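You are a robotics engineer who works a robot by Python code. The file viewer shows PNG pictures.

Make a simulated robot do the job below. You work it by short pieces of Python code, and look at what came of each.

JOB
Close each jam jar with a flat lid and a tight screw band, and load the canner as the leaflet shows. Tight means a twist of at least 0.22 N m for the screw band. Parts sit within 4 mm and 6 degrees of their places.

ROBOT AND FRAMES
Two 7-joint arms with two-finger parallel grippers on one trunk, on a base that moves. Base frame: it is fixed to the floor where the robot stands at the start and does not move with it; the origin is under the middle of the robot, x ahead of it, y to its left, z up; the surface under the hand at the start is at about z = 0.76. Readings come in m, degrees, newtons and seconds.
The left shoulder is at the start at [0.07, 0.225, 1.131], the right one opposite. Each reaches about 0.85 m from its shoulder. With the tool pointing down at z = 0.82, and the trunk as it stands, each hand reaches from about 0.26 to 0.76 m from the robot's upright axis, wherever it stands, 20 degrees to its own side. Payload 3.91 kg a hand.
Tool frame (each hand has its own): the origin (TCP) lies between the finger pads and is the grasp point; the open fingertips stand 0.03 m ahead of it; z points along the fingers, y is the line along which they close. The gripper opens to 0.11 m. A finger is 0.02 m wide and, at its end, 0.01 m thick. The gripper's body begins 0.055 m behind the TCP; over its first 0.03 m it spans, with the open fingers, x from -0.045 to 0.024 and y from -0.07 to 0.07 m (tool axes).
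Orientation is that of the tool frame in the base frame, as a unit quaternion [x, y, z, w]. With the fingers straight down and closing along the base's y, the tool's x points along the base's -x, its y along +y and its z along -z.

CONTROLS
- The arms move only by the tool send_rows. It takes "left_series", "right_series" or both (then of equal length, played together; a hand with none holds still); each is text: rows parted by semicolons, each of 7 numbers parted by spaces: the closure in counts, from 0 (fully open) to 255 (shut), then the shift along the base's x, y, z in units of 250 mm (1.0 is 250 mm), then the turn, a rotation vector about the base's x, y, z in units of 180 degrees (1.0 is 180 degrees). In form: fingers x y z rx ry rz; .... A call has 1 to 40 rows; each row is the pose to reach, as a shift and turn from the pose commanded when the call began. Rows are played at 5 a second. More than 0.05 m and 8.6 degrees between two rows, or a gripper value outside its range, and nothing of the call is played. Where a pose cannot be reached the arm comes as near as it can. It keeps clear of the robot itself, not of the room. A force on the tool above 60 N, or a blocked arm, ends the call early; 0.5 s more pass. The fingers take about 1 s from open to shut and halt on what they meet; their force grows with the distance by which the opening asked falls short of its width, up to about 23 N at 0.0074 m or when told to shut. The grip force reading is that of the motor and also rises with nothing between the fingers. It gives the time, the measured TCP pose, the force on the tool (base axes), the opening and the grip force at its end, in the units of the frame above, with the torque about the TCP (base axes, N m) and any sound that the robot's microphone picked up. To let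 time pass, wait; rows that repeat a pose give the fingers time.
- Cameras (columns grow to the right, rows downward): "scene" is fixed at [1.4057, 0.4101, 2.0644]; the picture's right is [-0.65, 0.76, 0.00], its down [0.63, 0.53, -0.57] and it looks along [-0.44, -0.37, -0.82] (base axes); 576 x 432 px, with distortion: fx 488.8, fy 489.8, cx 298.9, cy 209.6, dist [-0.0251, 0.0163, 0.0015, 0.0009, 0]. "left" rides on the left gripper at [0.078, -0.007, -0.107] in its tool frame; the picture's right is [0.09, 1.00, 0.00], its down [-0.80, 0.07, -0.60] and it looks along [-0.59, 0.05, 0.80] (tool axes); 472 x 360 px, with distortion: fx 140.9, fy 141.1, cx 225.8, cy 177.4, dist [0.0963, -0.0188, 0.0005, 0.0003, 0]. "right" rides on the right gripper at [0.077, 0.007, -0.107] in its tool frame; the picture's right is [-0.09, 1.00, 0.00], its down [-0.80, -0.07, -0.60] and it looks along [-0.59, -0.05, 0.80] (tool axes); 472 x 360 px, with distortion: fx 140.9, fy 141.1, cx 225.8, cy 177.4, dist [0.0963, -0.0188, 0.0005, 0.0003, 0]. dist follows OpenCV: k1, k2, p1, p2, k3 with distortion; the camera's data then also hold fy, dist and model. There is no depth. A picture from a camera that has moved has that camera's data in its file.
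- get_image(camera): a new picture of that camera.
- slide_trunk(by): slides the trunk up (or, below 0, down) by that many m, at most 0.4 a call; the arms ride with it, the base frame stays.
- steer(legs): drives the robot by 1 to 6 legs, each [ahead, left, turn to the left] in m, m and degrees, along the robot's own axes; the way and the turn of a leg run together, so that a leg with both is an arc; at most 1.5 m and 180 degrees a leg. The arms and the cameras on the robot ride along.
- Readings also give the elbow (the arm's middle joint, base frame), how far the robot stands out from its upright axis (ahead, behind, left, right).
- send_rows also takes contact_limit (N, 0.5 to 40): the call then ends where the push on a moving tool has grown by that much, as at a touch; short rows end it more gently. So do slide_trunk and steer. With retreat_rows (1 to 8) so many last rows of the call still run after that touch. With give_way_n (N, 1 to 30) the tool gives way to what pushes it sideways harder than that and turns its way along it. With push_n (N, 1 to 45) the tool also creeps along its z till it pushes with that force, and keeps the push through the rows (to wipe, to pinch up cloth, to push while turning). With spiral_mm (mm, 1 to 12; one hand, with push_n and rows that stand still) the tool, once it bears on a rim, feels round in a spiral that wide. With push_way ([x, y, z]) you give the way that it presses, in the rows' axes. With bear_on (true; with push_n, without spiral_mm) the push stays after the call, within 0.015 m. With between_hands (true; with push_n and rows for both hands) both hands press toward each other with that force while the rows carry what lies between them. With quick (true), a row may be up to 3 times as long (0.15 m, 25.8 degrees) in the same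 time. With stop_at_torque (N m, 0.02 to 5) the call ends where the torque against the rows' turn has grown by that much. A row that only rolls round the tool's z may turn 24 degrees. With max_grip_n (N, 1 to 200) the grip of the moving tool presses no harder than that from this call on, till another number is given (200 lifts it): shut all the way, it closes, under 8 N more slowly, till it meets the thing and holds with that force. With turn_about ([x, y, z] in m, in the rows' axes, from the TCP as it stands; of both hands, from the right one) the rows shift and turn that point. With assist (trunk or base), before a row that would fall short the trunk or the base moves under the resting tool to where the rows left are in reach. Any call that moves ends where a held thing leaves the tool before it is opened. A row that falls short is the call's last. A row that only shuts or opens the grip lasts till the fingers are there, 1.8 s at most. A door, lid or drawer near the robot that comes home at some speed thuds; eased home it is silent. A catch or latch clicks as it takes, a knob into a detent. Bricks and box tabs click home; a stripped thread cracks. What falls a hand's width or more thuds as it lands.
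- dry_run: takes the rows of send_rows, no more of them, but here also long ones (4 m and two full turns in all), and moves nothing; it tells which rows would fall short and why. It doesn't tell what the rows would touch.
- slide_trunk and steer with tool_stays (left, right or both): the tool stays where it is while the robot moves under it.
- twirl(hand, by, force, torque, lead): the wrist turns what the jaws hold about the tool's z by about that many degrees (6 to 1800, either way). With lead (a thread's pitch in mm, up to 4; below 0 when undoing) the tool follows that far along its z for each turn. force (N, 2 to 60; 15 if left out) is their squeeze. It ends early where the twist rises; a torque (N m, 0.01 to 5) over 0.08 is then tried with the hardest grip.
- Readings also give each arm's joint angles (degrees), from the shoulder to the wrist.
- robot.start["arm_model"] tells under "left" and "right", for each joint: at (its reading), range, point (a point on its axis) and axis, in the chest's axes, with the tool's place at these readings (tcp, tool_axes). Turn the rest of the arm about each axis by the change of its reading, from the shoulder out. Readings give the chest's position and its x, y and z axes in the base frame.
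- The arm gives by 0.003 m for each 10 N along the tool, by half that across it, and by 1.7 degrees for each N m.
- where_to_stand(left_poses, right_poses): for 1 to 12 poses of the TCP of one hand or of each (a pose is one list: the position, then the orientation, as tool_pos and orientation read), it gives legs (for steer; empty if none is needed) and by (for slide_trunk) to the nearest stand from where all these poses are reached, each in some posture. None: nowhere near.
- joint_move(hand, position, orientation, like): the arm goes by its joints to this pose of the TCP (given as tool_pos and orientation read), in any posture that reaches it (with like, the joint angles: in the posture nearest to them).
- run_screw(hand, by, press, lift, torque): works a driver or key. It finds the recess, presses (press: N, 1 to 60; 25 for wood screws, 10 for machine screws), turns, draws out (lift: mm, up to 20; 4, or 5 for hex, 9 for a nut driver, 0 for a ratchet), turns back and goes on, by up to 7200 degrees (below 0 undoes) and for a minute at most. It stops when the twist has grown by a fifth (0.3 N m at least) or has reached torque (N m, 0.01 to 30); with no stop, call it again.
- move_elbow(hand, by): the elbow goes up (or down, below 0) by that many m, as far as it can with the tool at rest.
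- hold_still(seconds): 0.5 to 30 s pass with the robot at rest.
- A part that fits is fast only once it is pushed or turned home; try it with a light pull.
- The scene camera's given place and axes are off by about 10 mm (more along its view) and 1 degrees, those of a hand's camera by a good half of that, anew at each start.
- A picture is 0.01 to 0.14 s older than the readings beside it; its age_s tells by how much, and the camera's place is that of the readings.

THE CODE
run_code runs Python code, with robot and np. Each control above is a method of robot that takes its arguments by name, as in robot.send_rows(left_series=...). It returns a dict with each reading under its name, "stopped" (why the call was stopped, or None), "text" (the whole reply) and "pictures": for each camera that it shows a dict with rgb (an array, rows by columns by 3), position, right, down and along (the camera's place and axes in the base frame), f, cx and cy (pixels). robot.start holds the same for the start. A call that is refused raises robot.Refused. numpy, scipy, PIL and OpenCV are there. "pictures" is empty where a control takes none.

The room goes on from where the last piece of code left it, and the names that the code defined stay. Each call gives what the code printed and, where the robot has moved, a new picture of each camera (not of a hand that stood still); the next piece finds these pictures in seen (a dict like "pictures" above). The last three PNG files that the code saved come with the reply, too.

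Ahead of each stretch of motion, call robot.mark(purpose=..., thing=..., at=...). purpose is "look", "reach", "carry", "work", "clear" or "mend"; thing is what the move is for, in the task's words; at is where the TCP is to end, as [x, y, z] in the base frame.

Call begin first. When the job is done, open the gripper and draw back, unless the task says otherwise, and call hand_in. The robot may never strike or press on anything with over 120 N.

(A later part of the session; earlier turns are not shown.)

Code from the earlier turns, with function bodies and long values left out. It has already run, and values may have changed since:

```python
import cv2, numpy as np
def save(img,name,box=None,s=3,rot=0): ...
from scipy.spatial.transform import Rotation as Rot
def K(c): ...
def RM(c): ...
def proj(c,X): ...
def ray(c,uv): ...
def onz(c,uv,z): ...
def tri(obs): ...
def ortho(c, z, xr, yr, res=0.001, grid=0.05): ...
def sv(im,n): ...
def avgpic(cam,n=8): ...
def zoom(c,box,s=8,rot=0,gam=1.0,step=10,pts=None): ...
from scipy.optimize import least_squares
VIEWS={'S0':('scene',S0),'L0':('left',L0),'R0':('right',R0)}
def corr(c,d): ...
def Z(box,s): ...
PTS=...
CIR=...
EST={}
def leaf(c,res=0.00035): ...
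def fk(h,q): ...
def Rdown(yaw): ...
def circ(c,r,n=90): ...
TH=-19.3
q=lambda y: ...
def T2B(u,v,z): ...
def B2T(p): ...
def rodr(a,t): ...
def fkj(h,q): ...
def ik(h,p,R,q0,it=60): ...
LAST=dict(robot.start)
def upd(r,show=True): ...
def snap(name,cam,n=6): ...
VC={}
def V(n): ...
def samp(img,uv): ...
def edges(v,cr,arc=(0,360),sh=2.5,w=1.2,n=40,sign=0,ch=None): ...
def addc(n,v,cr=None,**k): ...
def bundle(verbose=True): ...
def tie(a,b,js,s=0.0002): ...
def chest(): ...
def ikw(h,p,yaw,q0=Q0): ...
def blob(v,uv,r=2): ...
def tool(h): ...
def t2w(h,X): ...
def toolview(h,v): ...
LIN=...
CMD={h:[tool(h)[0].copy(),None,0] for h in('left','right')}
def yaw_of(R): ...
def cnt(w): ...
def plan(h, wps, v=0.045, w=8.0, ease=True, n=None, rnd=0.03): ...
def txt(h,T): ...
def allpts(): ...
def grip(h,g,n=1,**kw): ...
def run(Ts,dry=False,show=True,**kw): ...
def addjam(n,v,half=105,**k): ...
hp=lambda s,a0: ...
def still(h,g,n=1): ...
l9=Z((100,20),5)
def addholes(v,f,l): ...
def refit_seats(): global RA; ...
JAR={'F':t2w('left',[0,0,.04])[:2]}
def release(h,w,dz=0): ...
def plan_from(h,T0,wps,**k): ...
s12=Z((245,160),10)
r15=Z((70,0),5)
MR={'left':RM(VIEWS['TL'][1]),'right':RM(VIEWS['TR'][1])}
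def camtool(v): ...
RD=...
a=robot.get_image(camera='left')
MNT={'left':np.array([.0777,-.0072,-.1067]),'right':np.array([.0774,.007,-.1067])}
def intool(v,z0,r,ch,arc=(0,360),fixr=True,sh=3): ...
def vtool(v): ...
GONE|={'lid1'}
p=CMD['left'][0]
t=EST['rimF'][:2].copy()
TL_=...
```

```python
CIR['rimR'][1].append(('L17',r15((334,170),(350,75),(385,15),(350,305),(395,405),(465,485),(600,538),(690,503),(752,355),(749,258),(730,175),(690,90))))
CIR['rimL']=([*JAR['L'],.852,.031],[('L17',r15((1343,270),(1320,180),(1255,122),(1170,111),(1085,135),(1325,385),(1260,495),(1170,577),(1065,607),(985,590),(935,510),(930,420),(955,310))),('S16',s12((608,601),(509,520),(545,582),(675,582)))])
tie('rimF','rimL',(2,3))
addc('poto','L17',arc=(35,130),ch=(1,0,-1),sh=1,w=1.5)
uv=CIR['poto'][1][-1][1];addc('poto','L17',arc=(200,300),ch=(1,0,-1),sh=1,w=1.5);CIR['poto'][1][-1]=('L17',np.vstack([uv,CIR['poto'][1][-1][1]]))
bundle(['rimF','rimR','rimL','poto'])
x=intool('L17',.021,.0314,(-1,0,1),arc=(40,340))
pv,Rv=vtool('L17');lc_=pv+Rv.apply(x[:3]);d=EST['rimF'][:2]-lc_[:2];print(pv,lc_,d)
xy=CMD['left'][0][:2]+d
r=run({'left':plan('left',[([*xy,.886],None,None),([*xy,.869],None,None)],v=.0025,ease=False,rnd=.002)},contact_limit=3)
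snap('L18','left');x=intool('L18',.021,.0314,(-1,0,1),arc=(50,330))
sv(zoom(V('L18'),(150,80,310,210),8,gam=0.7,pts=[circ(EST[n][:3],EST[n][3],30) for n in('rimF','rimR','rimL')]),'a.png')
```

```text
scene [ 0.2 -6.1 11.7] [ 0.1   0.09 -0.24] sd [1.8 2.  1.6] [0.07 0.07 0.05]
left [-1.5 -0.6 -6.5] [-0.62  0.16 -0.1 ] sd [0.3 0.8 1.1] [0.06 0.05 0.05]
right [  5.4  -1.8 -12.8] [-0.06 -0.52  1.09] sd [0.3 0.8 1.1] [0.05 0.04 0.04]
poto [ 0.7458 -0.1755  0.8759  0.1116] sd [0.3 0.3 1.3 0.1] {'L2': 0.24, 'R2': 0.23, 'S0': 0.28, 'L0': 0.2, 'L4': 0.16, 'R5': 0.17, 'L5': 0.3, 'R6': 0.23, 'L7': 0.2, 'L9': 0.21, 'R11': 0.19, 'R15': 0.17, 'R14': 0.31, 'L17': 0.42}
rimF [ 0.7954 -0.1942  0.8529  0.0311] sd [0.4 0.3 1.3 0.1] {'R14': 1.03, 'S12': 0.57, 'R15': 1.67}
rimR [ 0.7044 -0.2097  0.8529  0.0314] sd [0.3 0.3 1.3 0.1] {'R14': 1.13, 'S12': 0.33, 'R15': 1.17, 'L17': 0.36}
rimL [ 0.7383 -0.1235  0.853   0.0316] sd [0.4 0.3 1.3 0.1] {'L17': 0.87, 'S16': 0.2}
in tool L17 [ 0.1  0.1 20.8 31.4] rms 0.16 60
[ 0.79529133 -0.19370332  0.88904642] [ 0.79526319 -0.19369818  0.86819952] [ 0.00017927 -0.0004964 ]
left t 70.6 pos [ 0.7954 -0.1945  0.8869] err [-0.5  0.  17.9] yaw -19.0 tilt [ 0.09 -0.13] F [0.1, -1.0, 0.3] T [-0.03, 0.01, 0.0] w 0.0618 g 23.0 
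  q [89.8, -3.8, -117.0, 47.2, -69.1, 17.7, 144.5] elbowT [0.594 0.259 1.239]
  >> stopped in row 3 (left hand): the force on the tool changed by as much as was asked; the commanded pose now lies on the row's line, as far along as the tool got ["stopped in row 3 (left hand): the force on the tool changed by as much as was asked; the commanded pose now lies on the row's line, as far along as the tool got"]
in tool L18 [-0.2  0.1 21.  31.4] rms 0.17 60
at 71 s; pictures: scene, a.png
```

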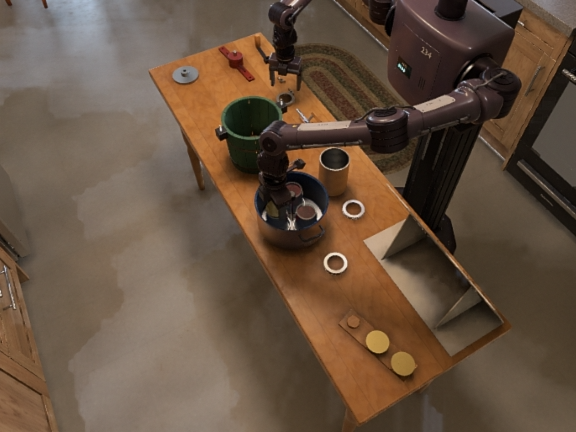

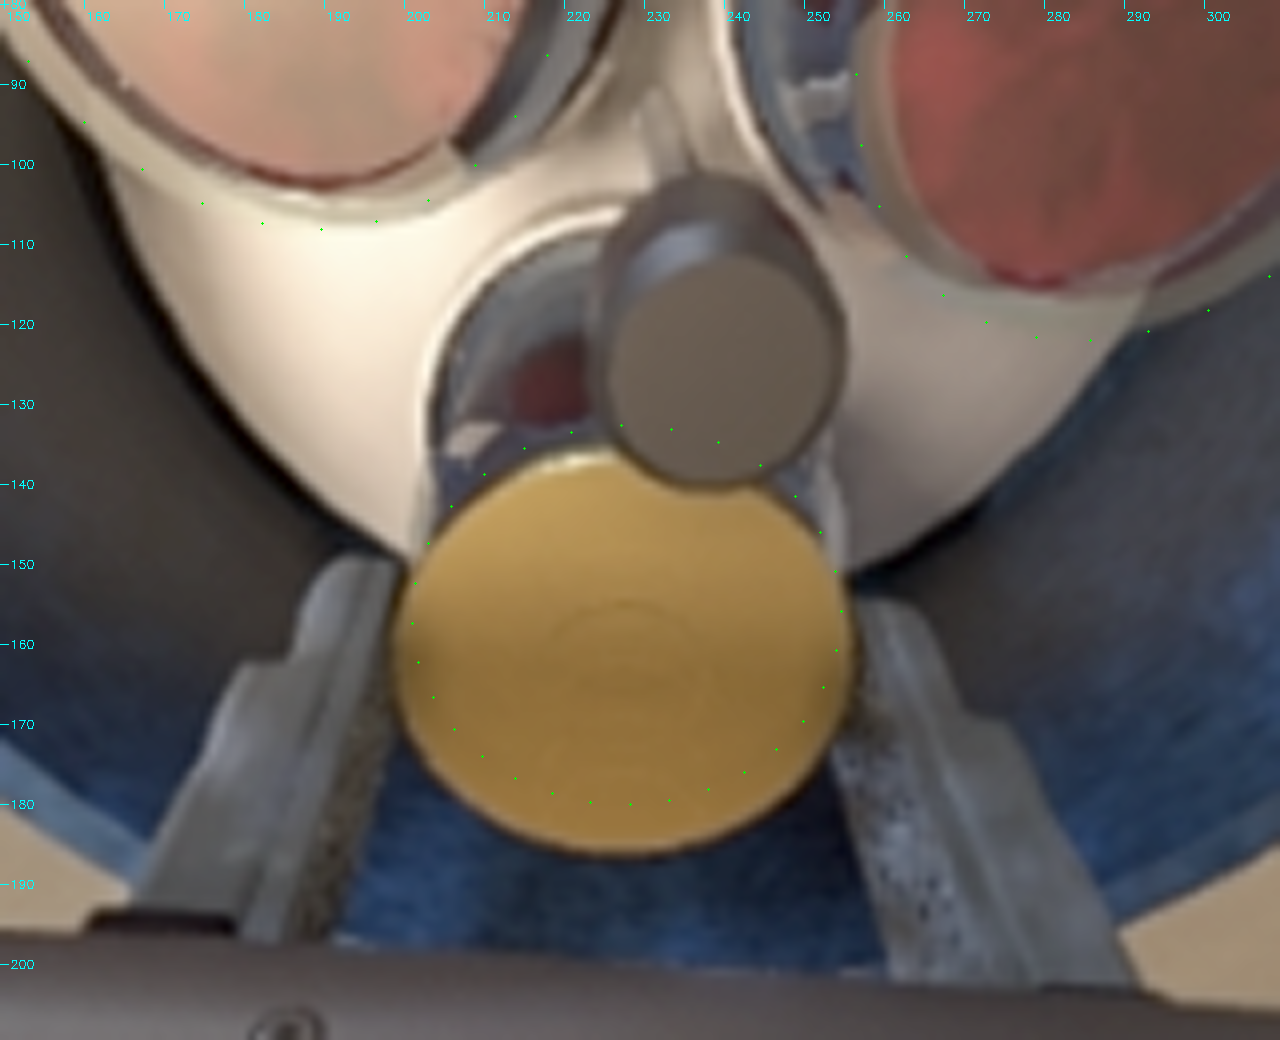

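```python
snap('S18','scene')
sv(zoom(V('S18'),(330,300,400,360),14,gam=0.7,pts=[circ([*EST['lid1'][:2],z],.016,20) for z in(.777,)]),'a.png')
p=CMD['left'][0].copy()
T=plan('left',[([p[0],p[1],.870],None,None)],v=.0015,ease=False)
r=run({'left':T},contact_limit=6)
print(tool('left')[1].inv().apply(r['left_ft_torque']))
snap('L19','left');x=intool('L19',.021,.0314,(-1,0,1),arc=(50,330))
sv(zoom(V('L19'),(150,80,310,210),8,gam=0.7,pts=[circ(EST[n][:3],EST[n][3],30) for n in('rimF','rimR','rimL')]),'b.png')
```

```text
left t 71.9 pos [ 0.7956 -0.1945  0.8868] err [ 0.2  0.  16.8] yaw -19.0 tilt [0.15 0.21] F [0.7, 0.0, -0.6] T [0.0, 0.03, 0.0] w 0.0618 g 22.7 
  q [89.8, -4.1, -117.1, 46.7, -69.4, 17.7, 144.3] elbowT [0.596 0.255 1.239]
  >> stopped in row 4 (left hand): the force on the tool changed by as much as was asked; the commanded pose now lies on the row's line, as far along as the tool got ["stopped in row 4 (left hand): the force on the tool changed by as much as was asked; the commanded pose now lies on the row's line, as far along as the tool got"]
[0.00976713 0.02836532 0.00010848]
in tool L19 [-0.2  0.1 21.1 31.4] rms 0.17 60
at 72 s; pictures: scene, a.png, b.png
```

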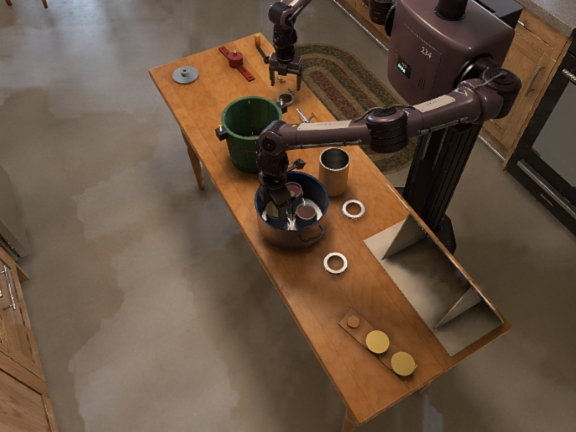

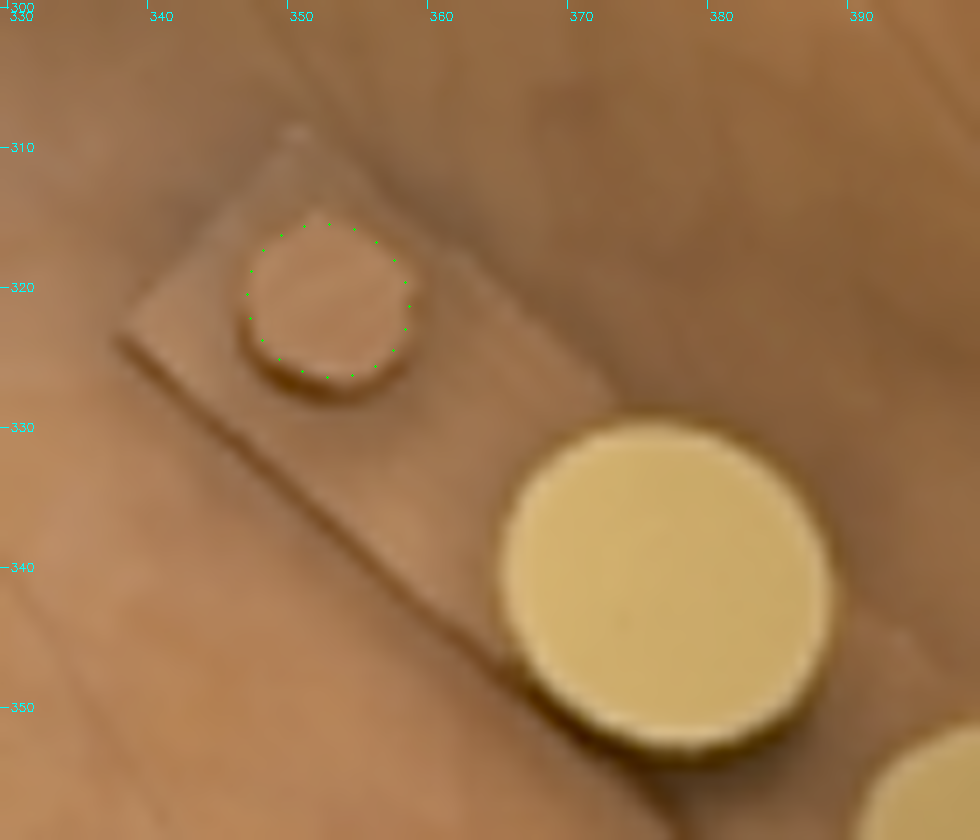

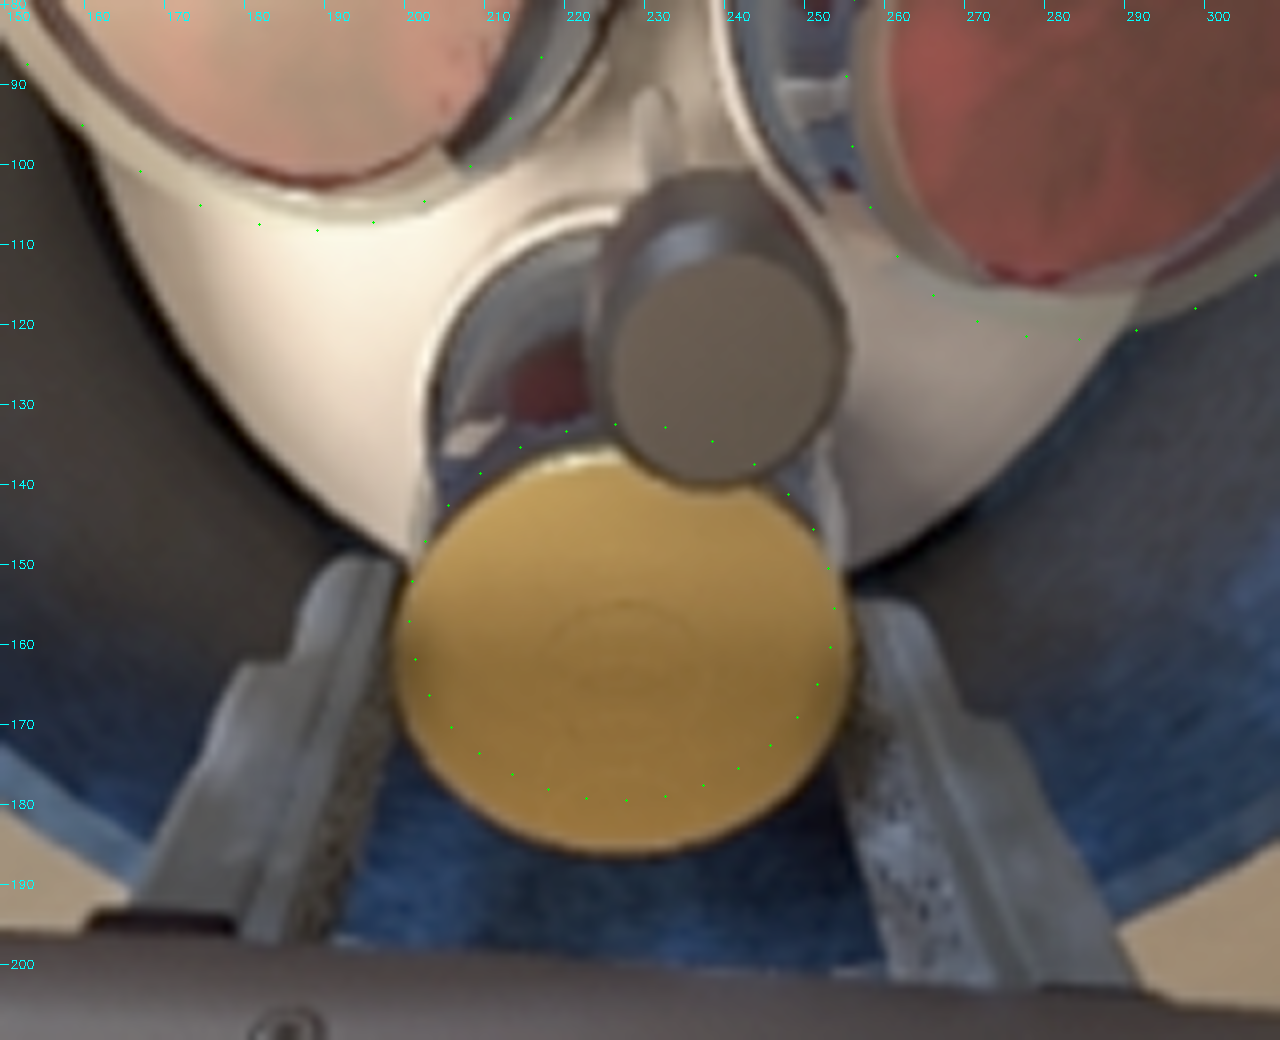

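```python
grip('left',cnt(.067))
snap('L20','left');x=intool('L20',.029,.0314,(-1,0,1),arc=(50,330))
pv,Rv=vtool('L20');print(pv+Rv.apply(x[:3]))
sv(zoom(V('L20'),(150,80,310,210),8,gam=0.7),'b.png')
```

```text
left t 72.5 pos [ 0.7956 -0.1946  0.8869] err [ 0.  -0.1  0.1] yaw -19.1 tilt [-0.23  0.04] F [0.4, 0.0, 0.3] T [0.01, -0.03, -0.02] w 0.0668 g 0.0 
  q [89.7, -4.0, -117.0, 46.5, -69.4, 18.2, 144.0] elbowT [0.596 0.257 1.238]
  >> None ['left_mean force: [0.02, -0.02, -0.11]', 'right_mean force: [0.57, -0.26, 0.37]']
in tool L20 [-0.4  0.3 30.3 31.4] rms 0.12 60
[ 0.79521987 -0.19366124  0.85702978]
at 72 s; pictures: scene, left, b.png
```

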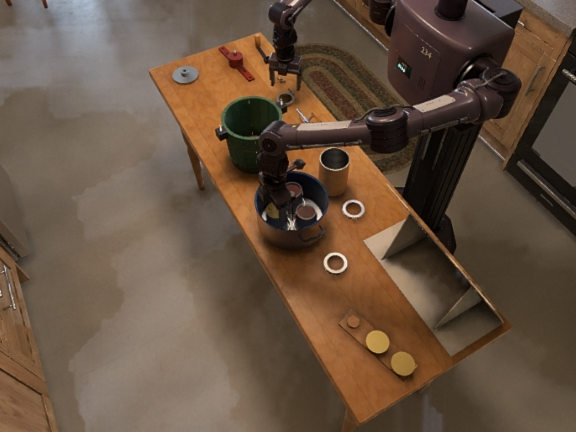

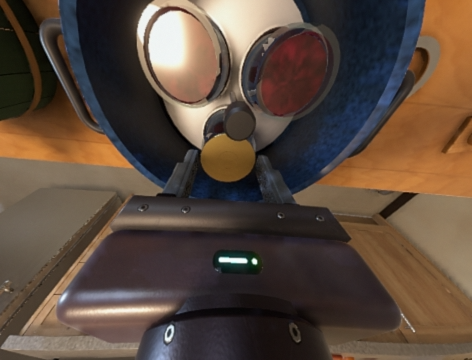

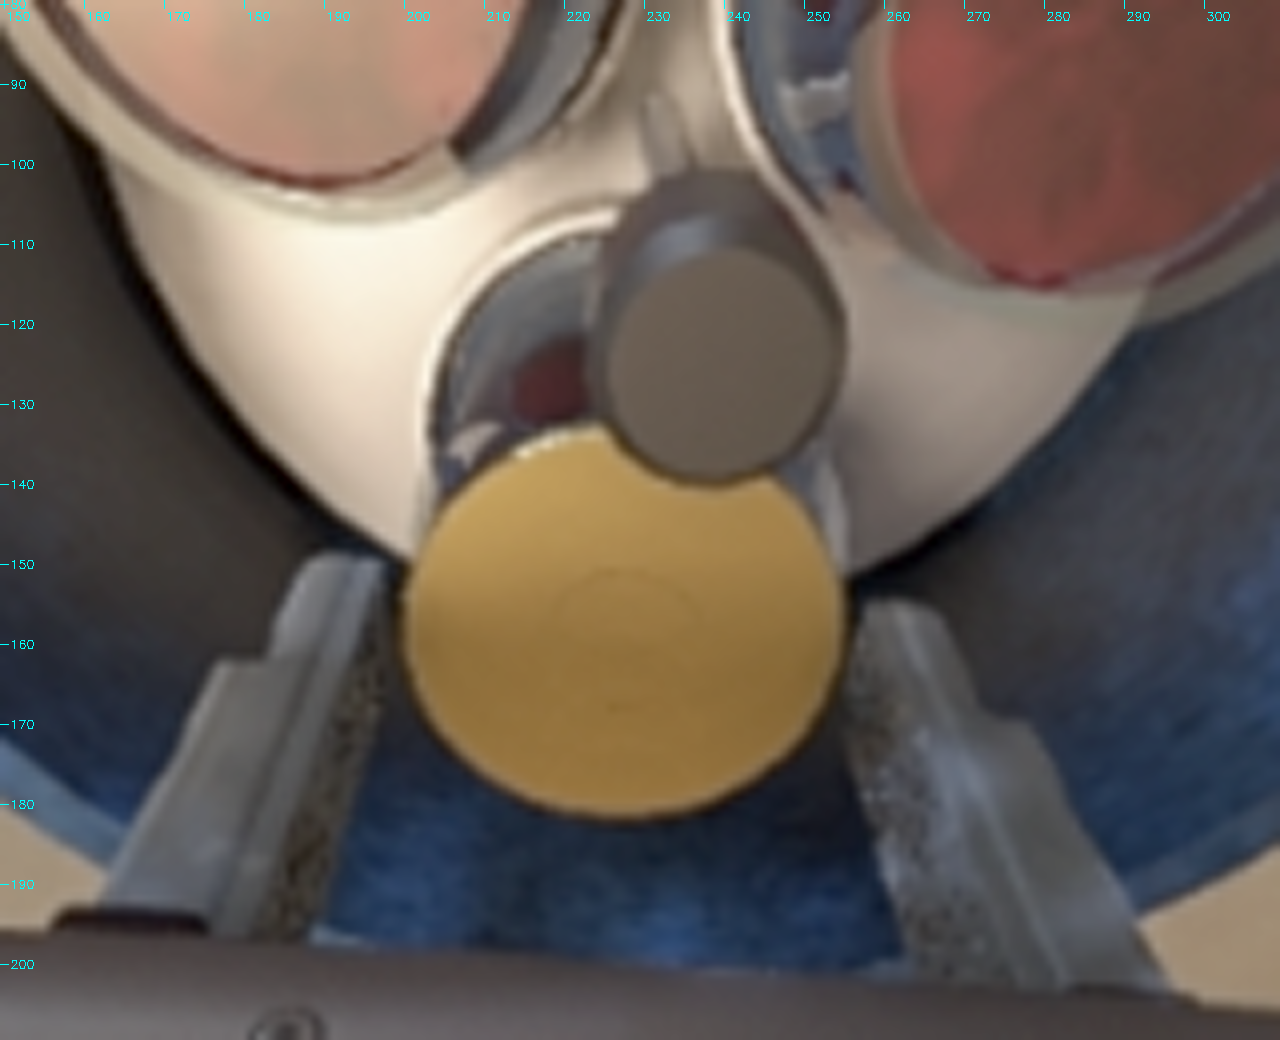

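```python
LID={'F':(pv+Rv.apply(x[:3]))}
p=CMD['left'][0].copy();l2=EST['lid2'][:2].copy()
TL_=plan('left',[([p[0],p[1],.96],None,None),(T2B(.79,.33,.955),TH-40,cnt(.078)),([*l2,.88],-96,None),([*l2,.808],None,None)],rnd=.04)
if run({'left':TL_},dry=True):
    robot.mark(purpose='reach',thing='flat lid',at=[*l2,0.808])
    run({'left':TL_});snap('L21','left');x=intool('L21',.027,.0314,(1,-1.5,0))
    sv(zoom(V('L21'),(150,80,310,210),8,gam=0.7),'b.png')
```

```text
16 rows: every row is in reach
left t 76.8 pos [0.9026 0.2639 0.8084] err [ 1.3 -0.5  0.4] yaw -96.2 tilt [-0.15  0.17] F [0.2, 0.4, -0.5] T [-0.03, 0.0, 0.02] w 0.0787 g 0.1 
  q [84.0, 47.0, -124.1, 51.7, -55.9, 19.1, 25.0] elbowT [0.512 0.503 1.215]
in tool L21 [ 0.2  0.3 26.9 31.4] rms 0.2 56
at 77 s; pictures: scene, left, b.png
```

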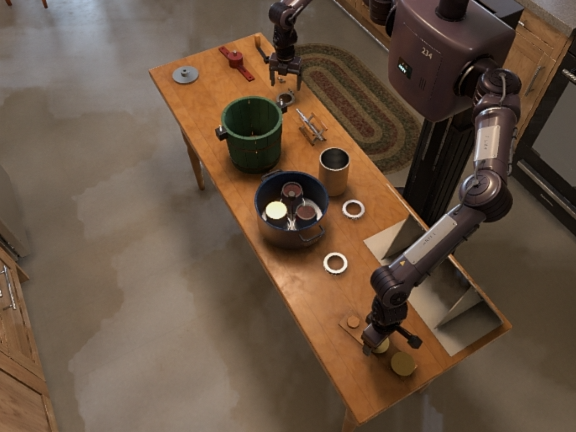

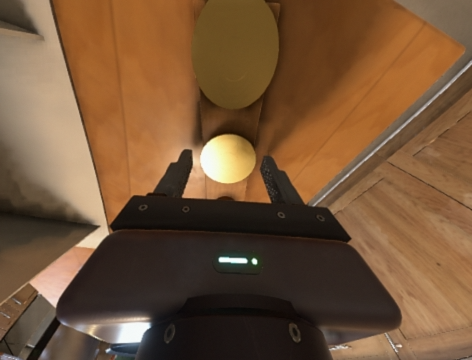

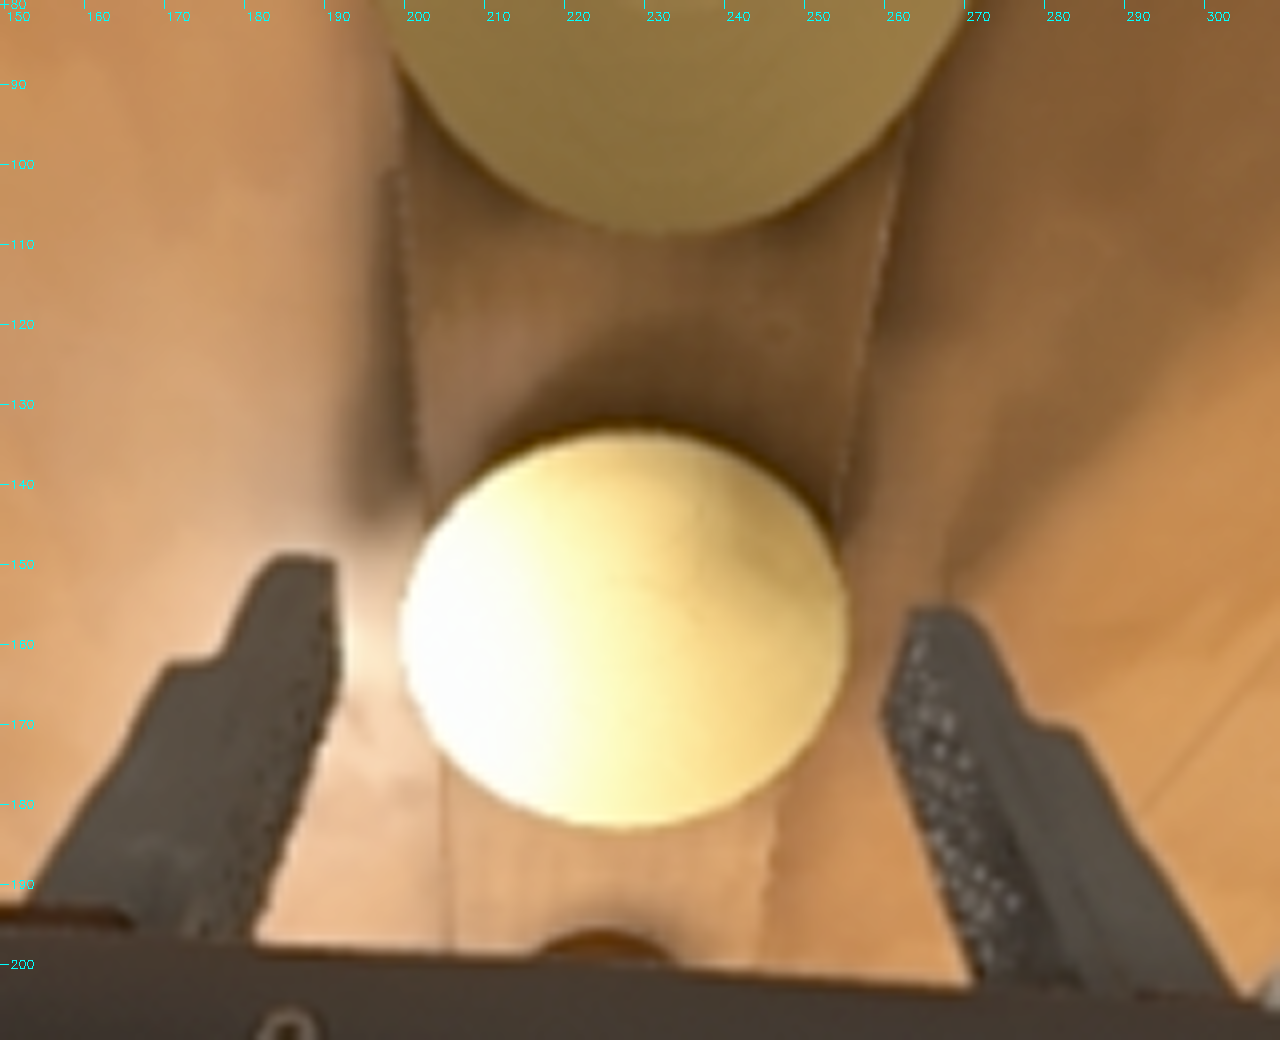

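```python
grip('left',255);GONE|={'lid2'}
LIN.append(([('rimF',2,1)],.8548,.0005))
p=CMD['left'][0].copy();t=EST['rimR'][:2].copy()
TL_=plan('left',[([p[0],p[1],.855],None,None),(T2B(.765,.33,.955),-115,None),([*t,.955],TH-120,None),([*t,.893],None,None)],rnd=.035)
if LAST['left_width']>.058 and run({'left':TL_},dry=True):
    robot.mark(purpose='carry',thing='flat lid',at=[*t,0.886])
    run({'left':TL_});snap('L22','left');x=intool('L22',.027,.0314,(-1,0,1),arc=(50,330))
    sv(zoom(V('L22'),(70,0,370,210),5,gam=0.7,pts=[circ(EST[n][:3],EST[n][3],40) for n in('rimL','rimR','poto')]+[circ(LID['F'],.0314,40)]),'a.png')
```

```text
left t 78.0 pos [0.9024 0.2634 0.809 ] err [ 1.1 -1.   1. ] yaw -96.2 tilt [0. 0.] F [-0.2, 0.3, 1.6] T [0.05, 0.02, 0.04] w 0.0617 g 22.8 
  q [84.1, 47.2, -123.9, 51.9, -55.8, 19.1, 24.9] elbowT [0.51  0.502 1.219]
  >> None ['left_mean force: [0.44, 0.11, 1.02]', 'right_mean force: [0.05, 0.21, 0.0]']
16 rows: every row is in reach
left t 82.3 pos [ 0.7043 -0.2101  0.893 ] err [-0.1 -0.4  0. ] yaw -139.4 tilt [-0.04  0.11] F [-0.1, 0.3, 0.1] T [-0.01, 0.0, 0.02] w 0.0617 g 23.5 
  q [94.2, -1.1, -115.7, 70.3, -66.8, 12.4, 42.8] elbowT [0.598 0.27  1.263]
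in tool L22 [ 0.   0.1 26.4 31.4] rms 0.44 50
at 82 s; pictures: scene, left, a.png
```

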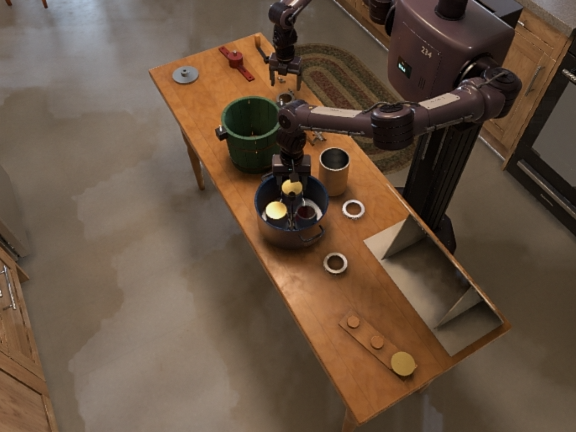

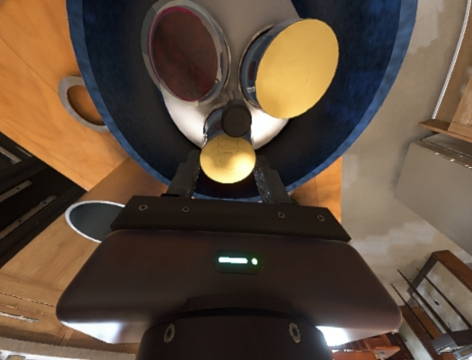

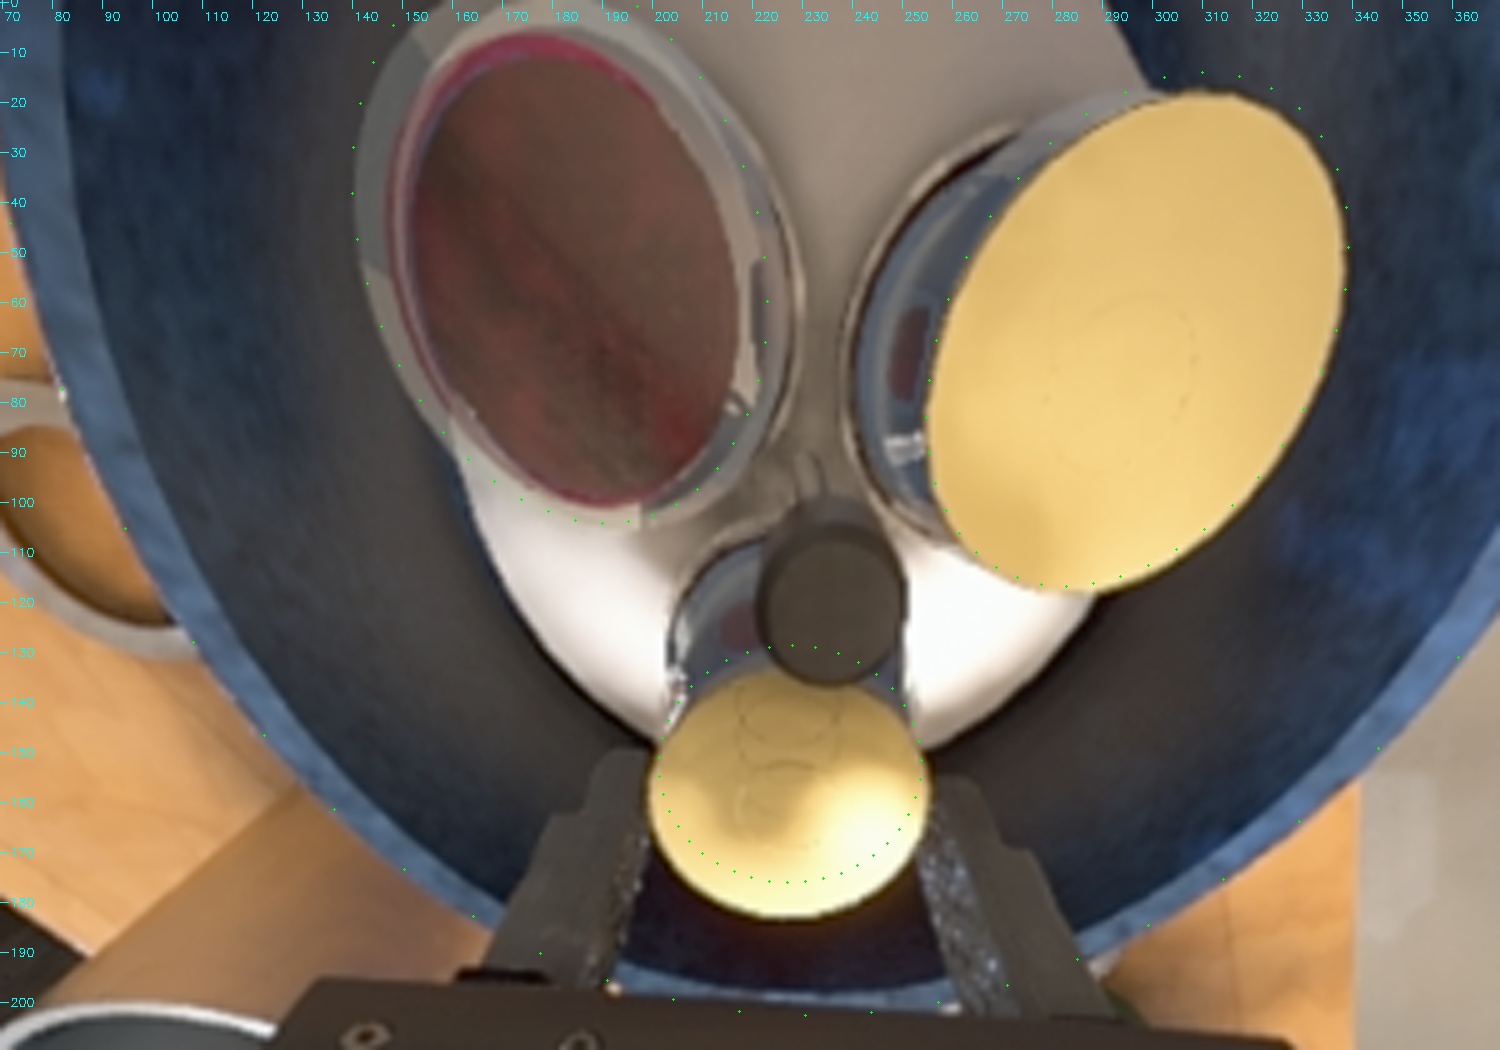

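```python
def addarcs(n,v,arcs,**k):
    uv=np.vstack([edges(v,EST[n],arc=a,**k) for a in arcs]);CIR.setdefault(n,(EST[n],[]));CIR[n][1][:]=[o for o in CIR[n][1] if o[0]!=v]+[(v,uv)]
addarcs('poto','L22',[(100,185),(255,340)],ch=(1,0,-1),sh=2.5,w=1.5)
EST['lidF']=np.r_[LID['F'],.0314];tie('lidF','lid1',(3,),.0003)
addc('lidF','L22',ch=(-1,0,1),sh=4,w=3);addc('lidF','L20',arc=(-170,110),ch=(-1,0,1),sh=1.5)
CIR['rimL'][1].append(('L22',r15((354,160),(368,85),(408,25),(361,263),(392,350),(450,435),(640,529),(757,392),(750,258),(720,140),(660,45))))
bundle(['rimF','rimR','rimL','poto','lidF']);print(VC['L22'])
for n in('rimF','rimR','rimL'):
    for v,uv in CIR[n][1]:
        X=onz(V(v),uv,EST[n][2])[:,:2]-EST[n][:2];print(n,v,[(int(a),round(float(b),1)) for a,b in zip(np.degrees(np.arctan2(X[:,1],X[:,0])),np.linalg.norm(X,axis=1)*1000)])
pv,Rv=vtool('L22');lc_=pv+Rv.apply(x[:3]);d=EST['rimR'][:2]-lc_[:2];print(pv,lc_,d)
```

```text
scene [ 0.7 -7.2 10.7] [ 0.09  0.08 -0.24] sd [1.8 1.8 1.3] [0.07 0.07 0.05]
left [-1.7 -0.1 -7.8] [-0.64  0.17 -0.13] sd [0.3 0.4 0.6] [0.06 0.05 0.05]
right [  5.5  -1.  -14.1] [-0.05 -0.52  1.08] sd [0.3 0.4 0.6] [0.05 0.04 0.04]
poto [ 0.7456 -0.1756  0.8774  0.1116] sd [0.2 0.2 0.6 0.1] {'L2': 0.25, 'R2': 0.23, 'S0': 0.27, 'L0': 0.2, 'L4': 0.17, 'R5': 0.17, 'L5': 0.3, 'R6': 0.23, 'L7': 0.18, 'L9': 0.21, 'R11': 0.19, 'R15': 0.17, 'R14': 0.31, 'L17': 0.4, 'L22': 0.23}
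rimF [ 0.7951 -0.1942  0.8546  0.0311] sd [0.3 0.3 0.5 0.1] {'R14': 1.03, 'S12': 0.58, 'R15': 1.68}
rimR [ 0.7041 -0.2097  0.8547  0.0314] sd [0.3 0.3 0.5 0.1] {'R14': 1.15, 'S12': 0.32, 'R15': 1.19, 'L17': 0.37}
rimL [ 0.7377 -0.1236  0.8548  0.0314] sd [0.3 0.3 0.5 0.1] {'L17': 0.9, 'S16': 0.17, 'L22': 0.99}
lidF [ 0.7946 -0.1942  0.858   0.0312] sd [0.4 0.4 1.3 0.2] {'L22': 0.18, 'L20': 0.14}
[-0.00001192 -0.00067947  0.00013014  0.00036854 -0.00063057  0.00003098]
rimF R14 [(-21, 31.7), (-45, 31.0), (-72, 30.7), (-92, 31.3), (-110, 32.5), (-131, 31.6), (-153, 30.7), (178, 30.5), (149, 30.4), (82, 32.4), (50, 30.8), (20, 30.2), (-1, 31.0)]
rimF S12 [(-144, 29.8), (45, 32.3), (-45, 28.6), (127, 33.2)]
rimF R15 [(-25, 31.5), (-45, 31.0), (-66, 31.0), (-88, 31.1), (-107, 32.6), (-122, 33.2), (-140, 32.3), (-162, 31.0), (175, 30.7), (146, 30.7), (95, 32.0), (60, 30.8), (29, 31.0), (1, 30.8)]
rimR R14 [(3, 31.8), (-20, 32.3), (-44, 32.9), (-62, 31.4), (-86, 31.4), (-104, 31.1), (-130, 30.5), (-162, 31.5), (-179, 31.0), (157, 31.4), (135, 31.8), (90, 29.7), (26, 31.1)]
rimR S12 [(-139, 33.4), (-50, 32.0), (131, 31.7)]
rimR R15 [(1, 31.5), (-19, 32.4), (-38, 32.5), (-49, 31.3), (-168, 31.3), (171, 31.8), (152, 31.4), (119, 31.5), (85, 29.9), (18, 31.2)]
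rimR L17 [(-129, 31.0), (-148, 31.4), (-163, 31.6), (-102, 31.4), (-80, 31.7), (-55, 31.5), (-11, 31.3), (22, 31.6), (67, 31.0), (87, 31.0), (103, 31.4), (119, 31.7)]
rimL L17 [(104, 31.5), (127, 31.4), (150, 31.3), (172, 31.6), (-168, 32.9), (78, 32.0), (50, 31.7), (20, 32.1), (-14, 31.6), (-44, 32.6), (-76, 31.7), (-101, 31.0), (-126, 31.6)]
rimL S16 [(36, 31.6), (-45, 31.5), (0, 32.2), (76, 30.6)]
rimL L22 [(107, 31.5), (92, 31.8), (76, 31.4), (128, 31.3), (147, 30.7), (170, 29.8), (-121, 31.6), (-63, 31.5), (-32, 29.6), (-9, 30.7), (11, 31.3)]
[ 0.70378411 -0.20969615  0.89303937] [ 0.70378596 -0.20960829  0.86664565] [ 0.00031817 -0.0000699 ]
at 82 s; pictures: none, as the robot has not moved
```

```python
xy=CMD['left'][0][:2]+d*.5
T=plan('left',[([*xy,.8865],None,None)],v=.003,ease=False)
run({'left':np.vstack([T,T[-1],np.r_[T[-1,:4],cnt(.067)]])})
snap('L23','left');x=intool('L23',.030,.0314,(-1,-1,0),arc=(50,330));pv,Rv=vtool('L23');LID['R']=pv+Rv.apply(x[:3]);print(LID)
sv(zoom(V('L23'),(150,80,310,210),6,gam=0.7),'a.png')
p=CMD['left'][0].copy();l3=EST['lid3'][:2].copy()
TL_=plan('left',[([p[0],p[1],.96],None,None),(T2B(.745,.42,.955),-110,cnt(.078)),([*l3,.88],-90,None),([*l3,.808],None,None)],rnd=.035)
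if np.hypot(*x[:2])<.0015 and run({'left':TL_},dry=True):
    robot.mark(purpose='reach',thing='flat lid',at=[*l3,0.808])
    run({'left':TL_});snap('L24','left');x=intool('L24',.027,.0314,(1,-1.5,0))
    sv(zoom(V('L24'),(150,80,310,210),6,gam=0.7),'b.png')
```

```text
left t 83.8 pos [ 0.7055 -0.2086  0.886 ] err [ 1.   1.1 -0.5] yaw -139.5 tilt [-0.23  0.28] F [0.8, 0.3, -0.2] T [0.0, 0.0, -0.02] w 0.0668 g 0.1 
  q [93.4, -1.5, -116.1, 69.4, -66.4, 12.3, 42.4] elbowT [0.598 0.273 1.262]
  >> None ['left_mean force: [-0.17, -0.22, 0.0]', 'right_mean force: [-0.04, -0.03, 0.16]']
in tool L23 [ 0.9  0.3 28.3 31.4] rms 0.29 50
{'F': array([ 0.79521987, -0.19366124,  0.85702978]), 'R': array([ 0.70486953, -0.2100904 ,  0.85763527])}
19 rows: every row is in reach
left t 88.7 pos [0.9061 0.3493 0.8077] err [ 0.1 -0.1 -0.3] yaw -90.1 tilt [-0.4  -0.08] F [-0.1, -1.0, 0.3] T [0.01, -0.02, -0.01] w 0.0776 g 0.0 
  q [79.8, 48.9, -123.6, 38.7, -56.3, 26.3, 18.9] elbowT [0.504 0.506 1.202]
in tool L24 [-0.3  1.8 25.6 31.4] rms 0.18 59
at 89 s; pictures: scene, left, a.png, b.png
```

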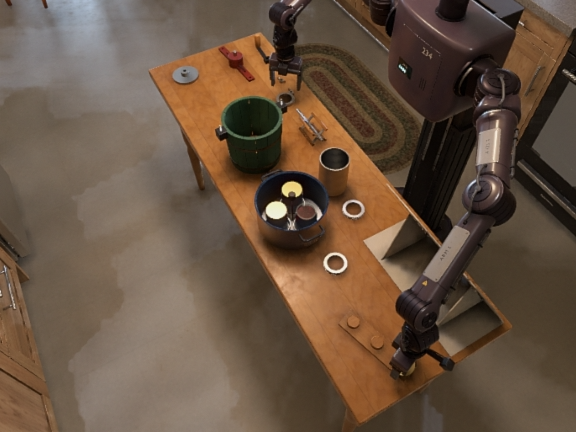

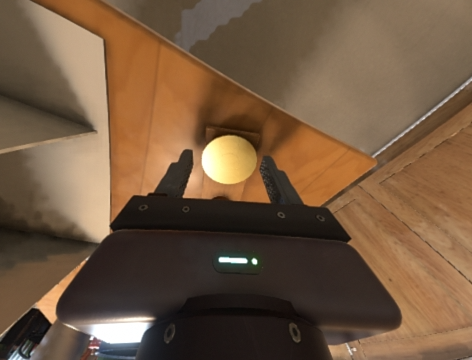

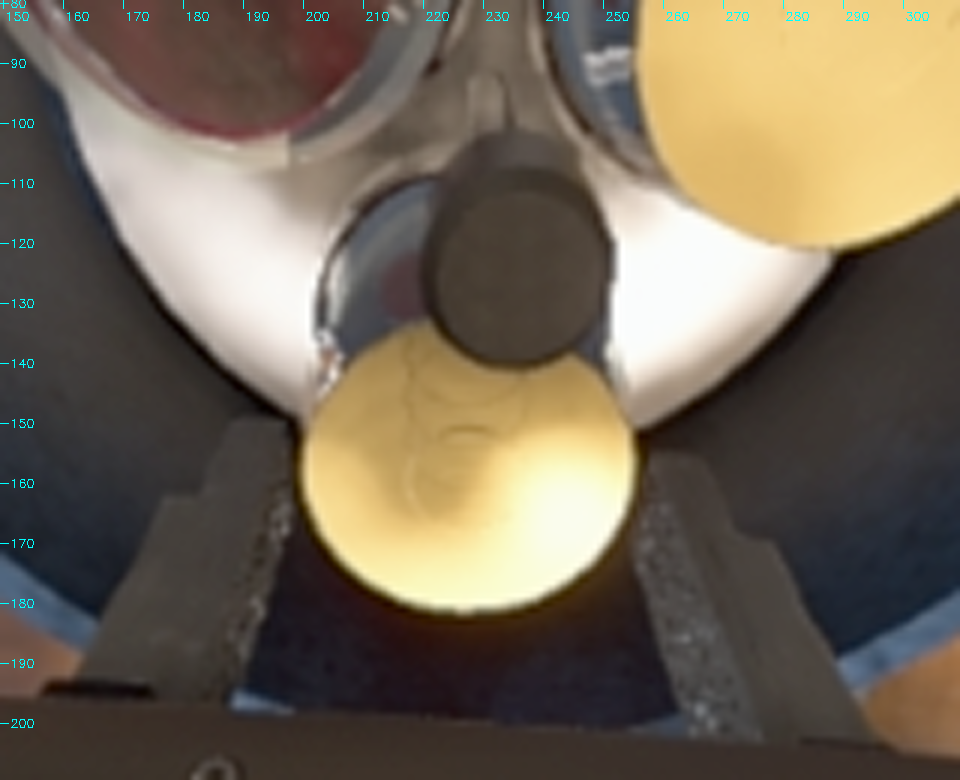

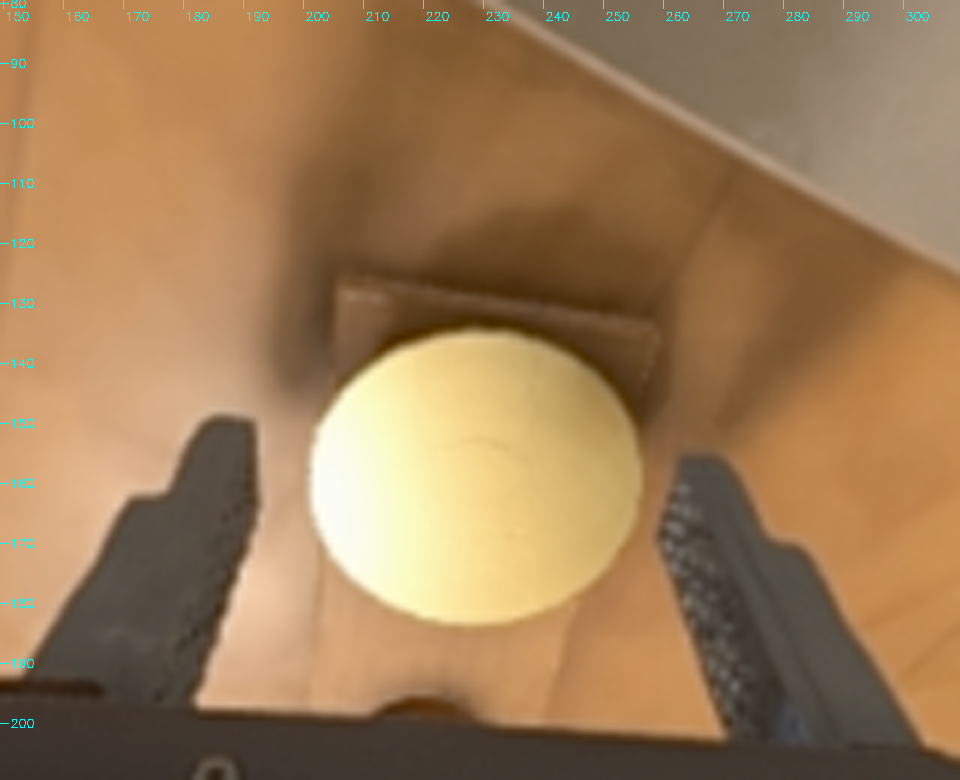

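```python
grip('left',255);GONE|={'lid3'}
p=CMD['left'][0].copy();t=EST['rimL'][:2].copy()
TL_=plan('left',[([p[0],p[1],.855],None,None),(T2B(.74,.40,.955),-85,None),([*t,.955],TH-60,None),([*t,.893],None,None)],rnd=.035)
if LAST['left_width']>.058 and run({'left':TL_},dry=True):
    robot.mark(purpose='carry',thing='flat lid',at=[*t,0.886])
    run({'left':TL_});snap('L25','left');x=intool('L25',.026,.0314,(-1,0,1),arc=(0,360))
    sv(zoom(V('L25'),(70,40,370,230),5,gam=0.7,pts=[circ(EST[n][:3],EST[n][3],40) for n in('rimL','poto','band1','band2')]+[circ(LID[s],.0314,40) for s in LID]),'a.png')
```

```text
left t 90.5 pos [0.9061 0.3492 0.8078] err [ 0.1 -0.2 -0.2] yaw -90.0 tilt [0.16 0.  ] F [-0.3, 0.1, 1.5] T [0.0, 0.01, 0.0] w 0.0616 g 22.7 
  q [79.9, 49.4, -123.2, 39.5, -56.0, 25.4, 19.1] elbowT [0.502 0.51  1.199]
  >> None ['left_mean force: [0.15, -0.3, 0.73]', 'right_mean force: [-0.14, 0.07, -0.14]']
16 rows: every row is in reach
left t 94.8 pos [ 0.7396 -0.1234  0.8925] err [ 1.9  0.2 -0.5] yaw -79.5 tilt [-0.15 -0.18] F [-0.3, 0.3, 0.1] T [0.03, 0.01, -0.01] w 0.0616 g 22.7 
  q [95.8, 14.9, -116.5, 82.5, -65.6, 8.8, 97.9] elbowT [0.594 0.351 1.273]
in tool L25 [ 0.2 -0.1 25.1 31.4] rms 0.34 60
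at 95 s; pictures: scene, left, a.png
```

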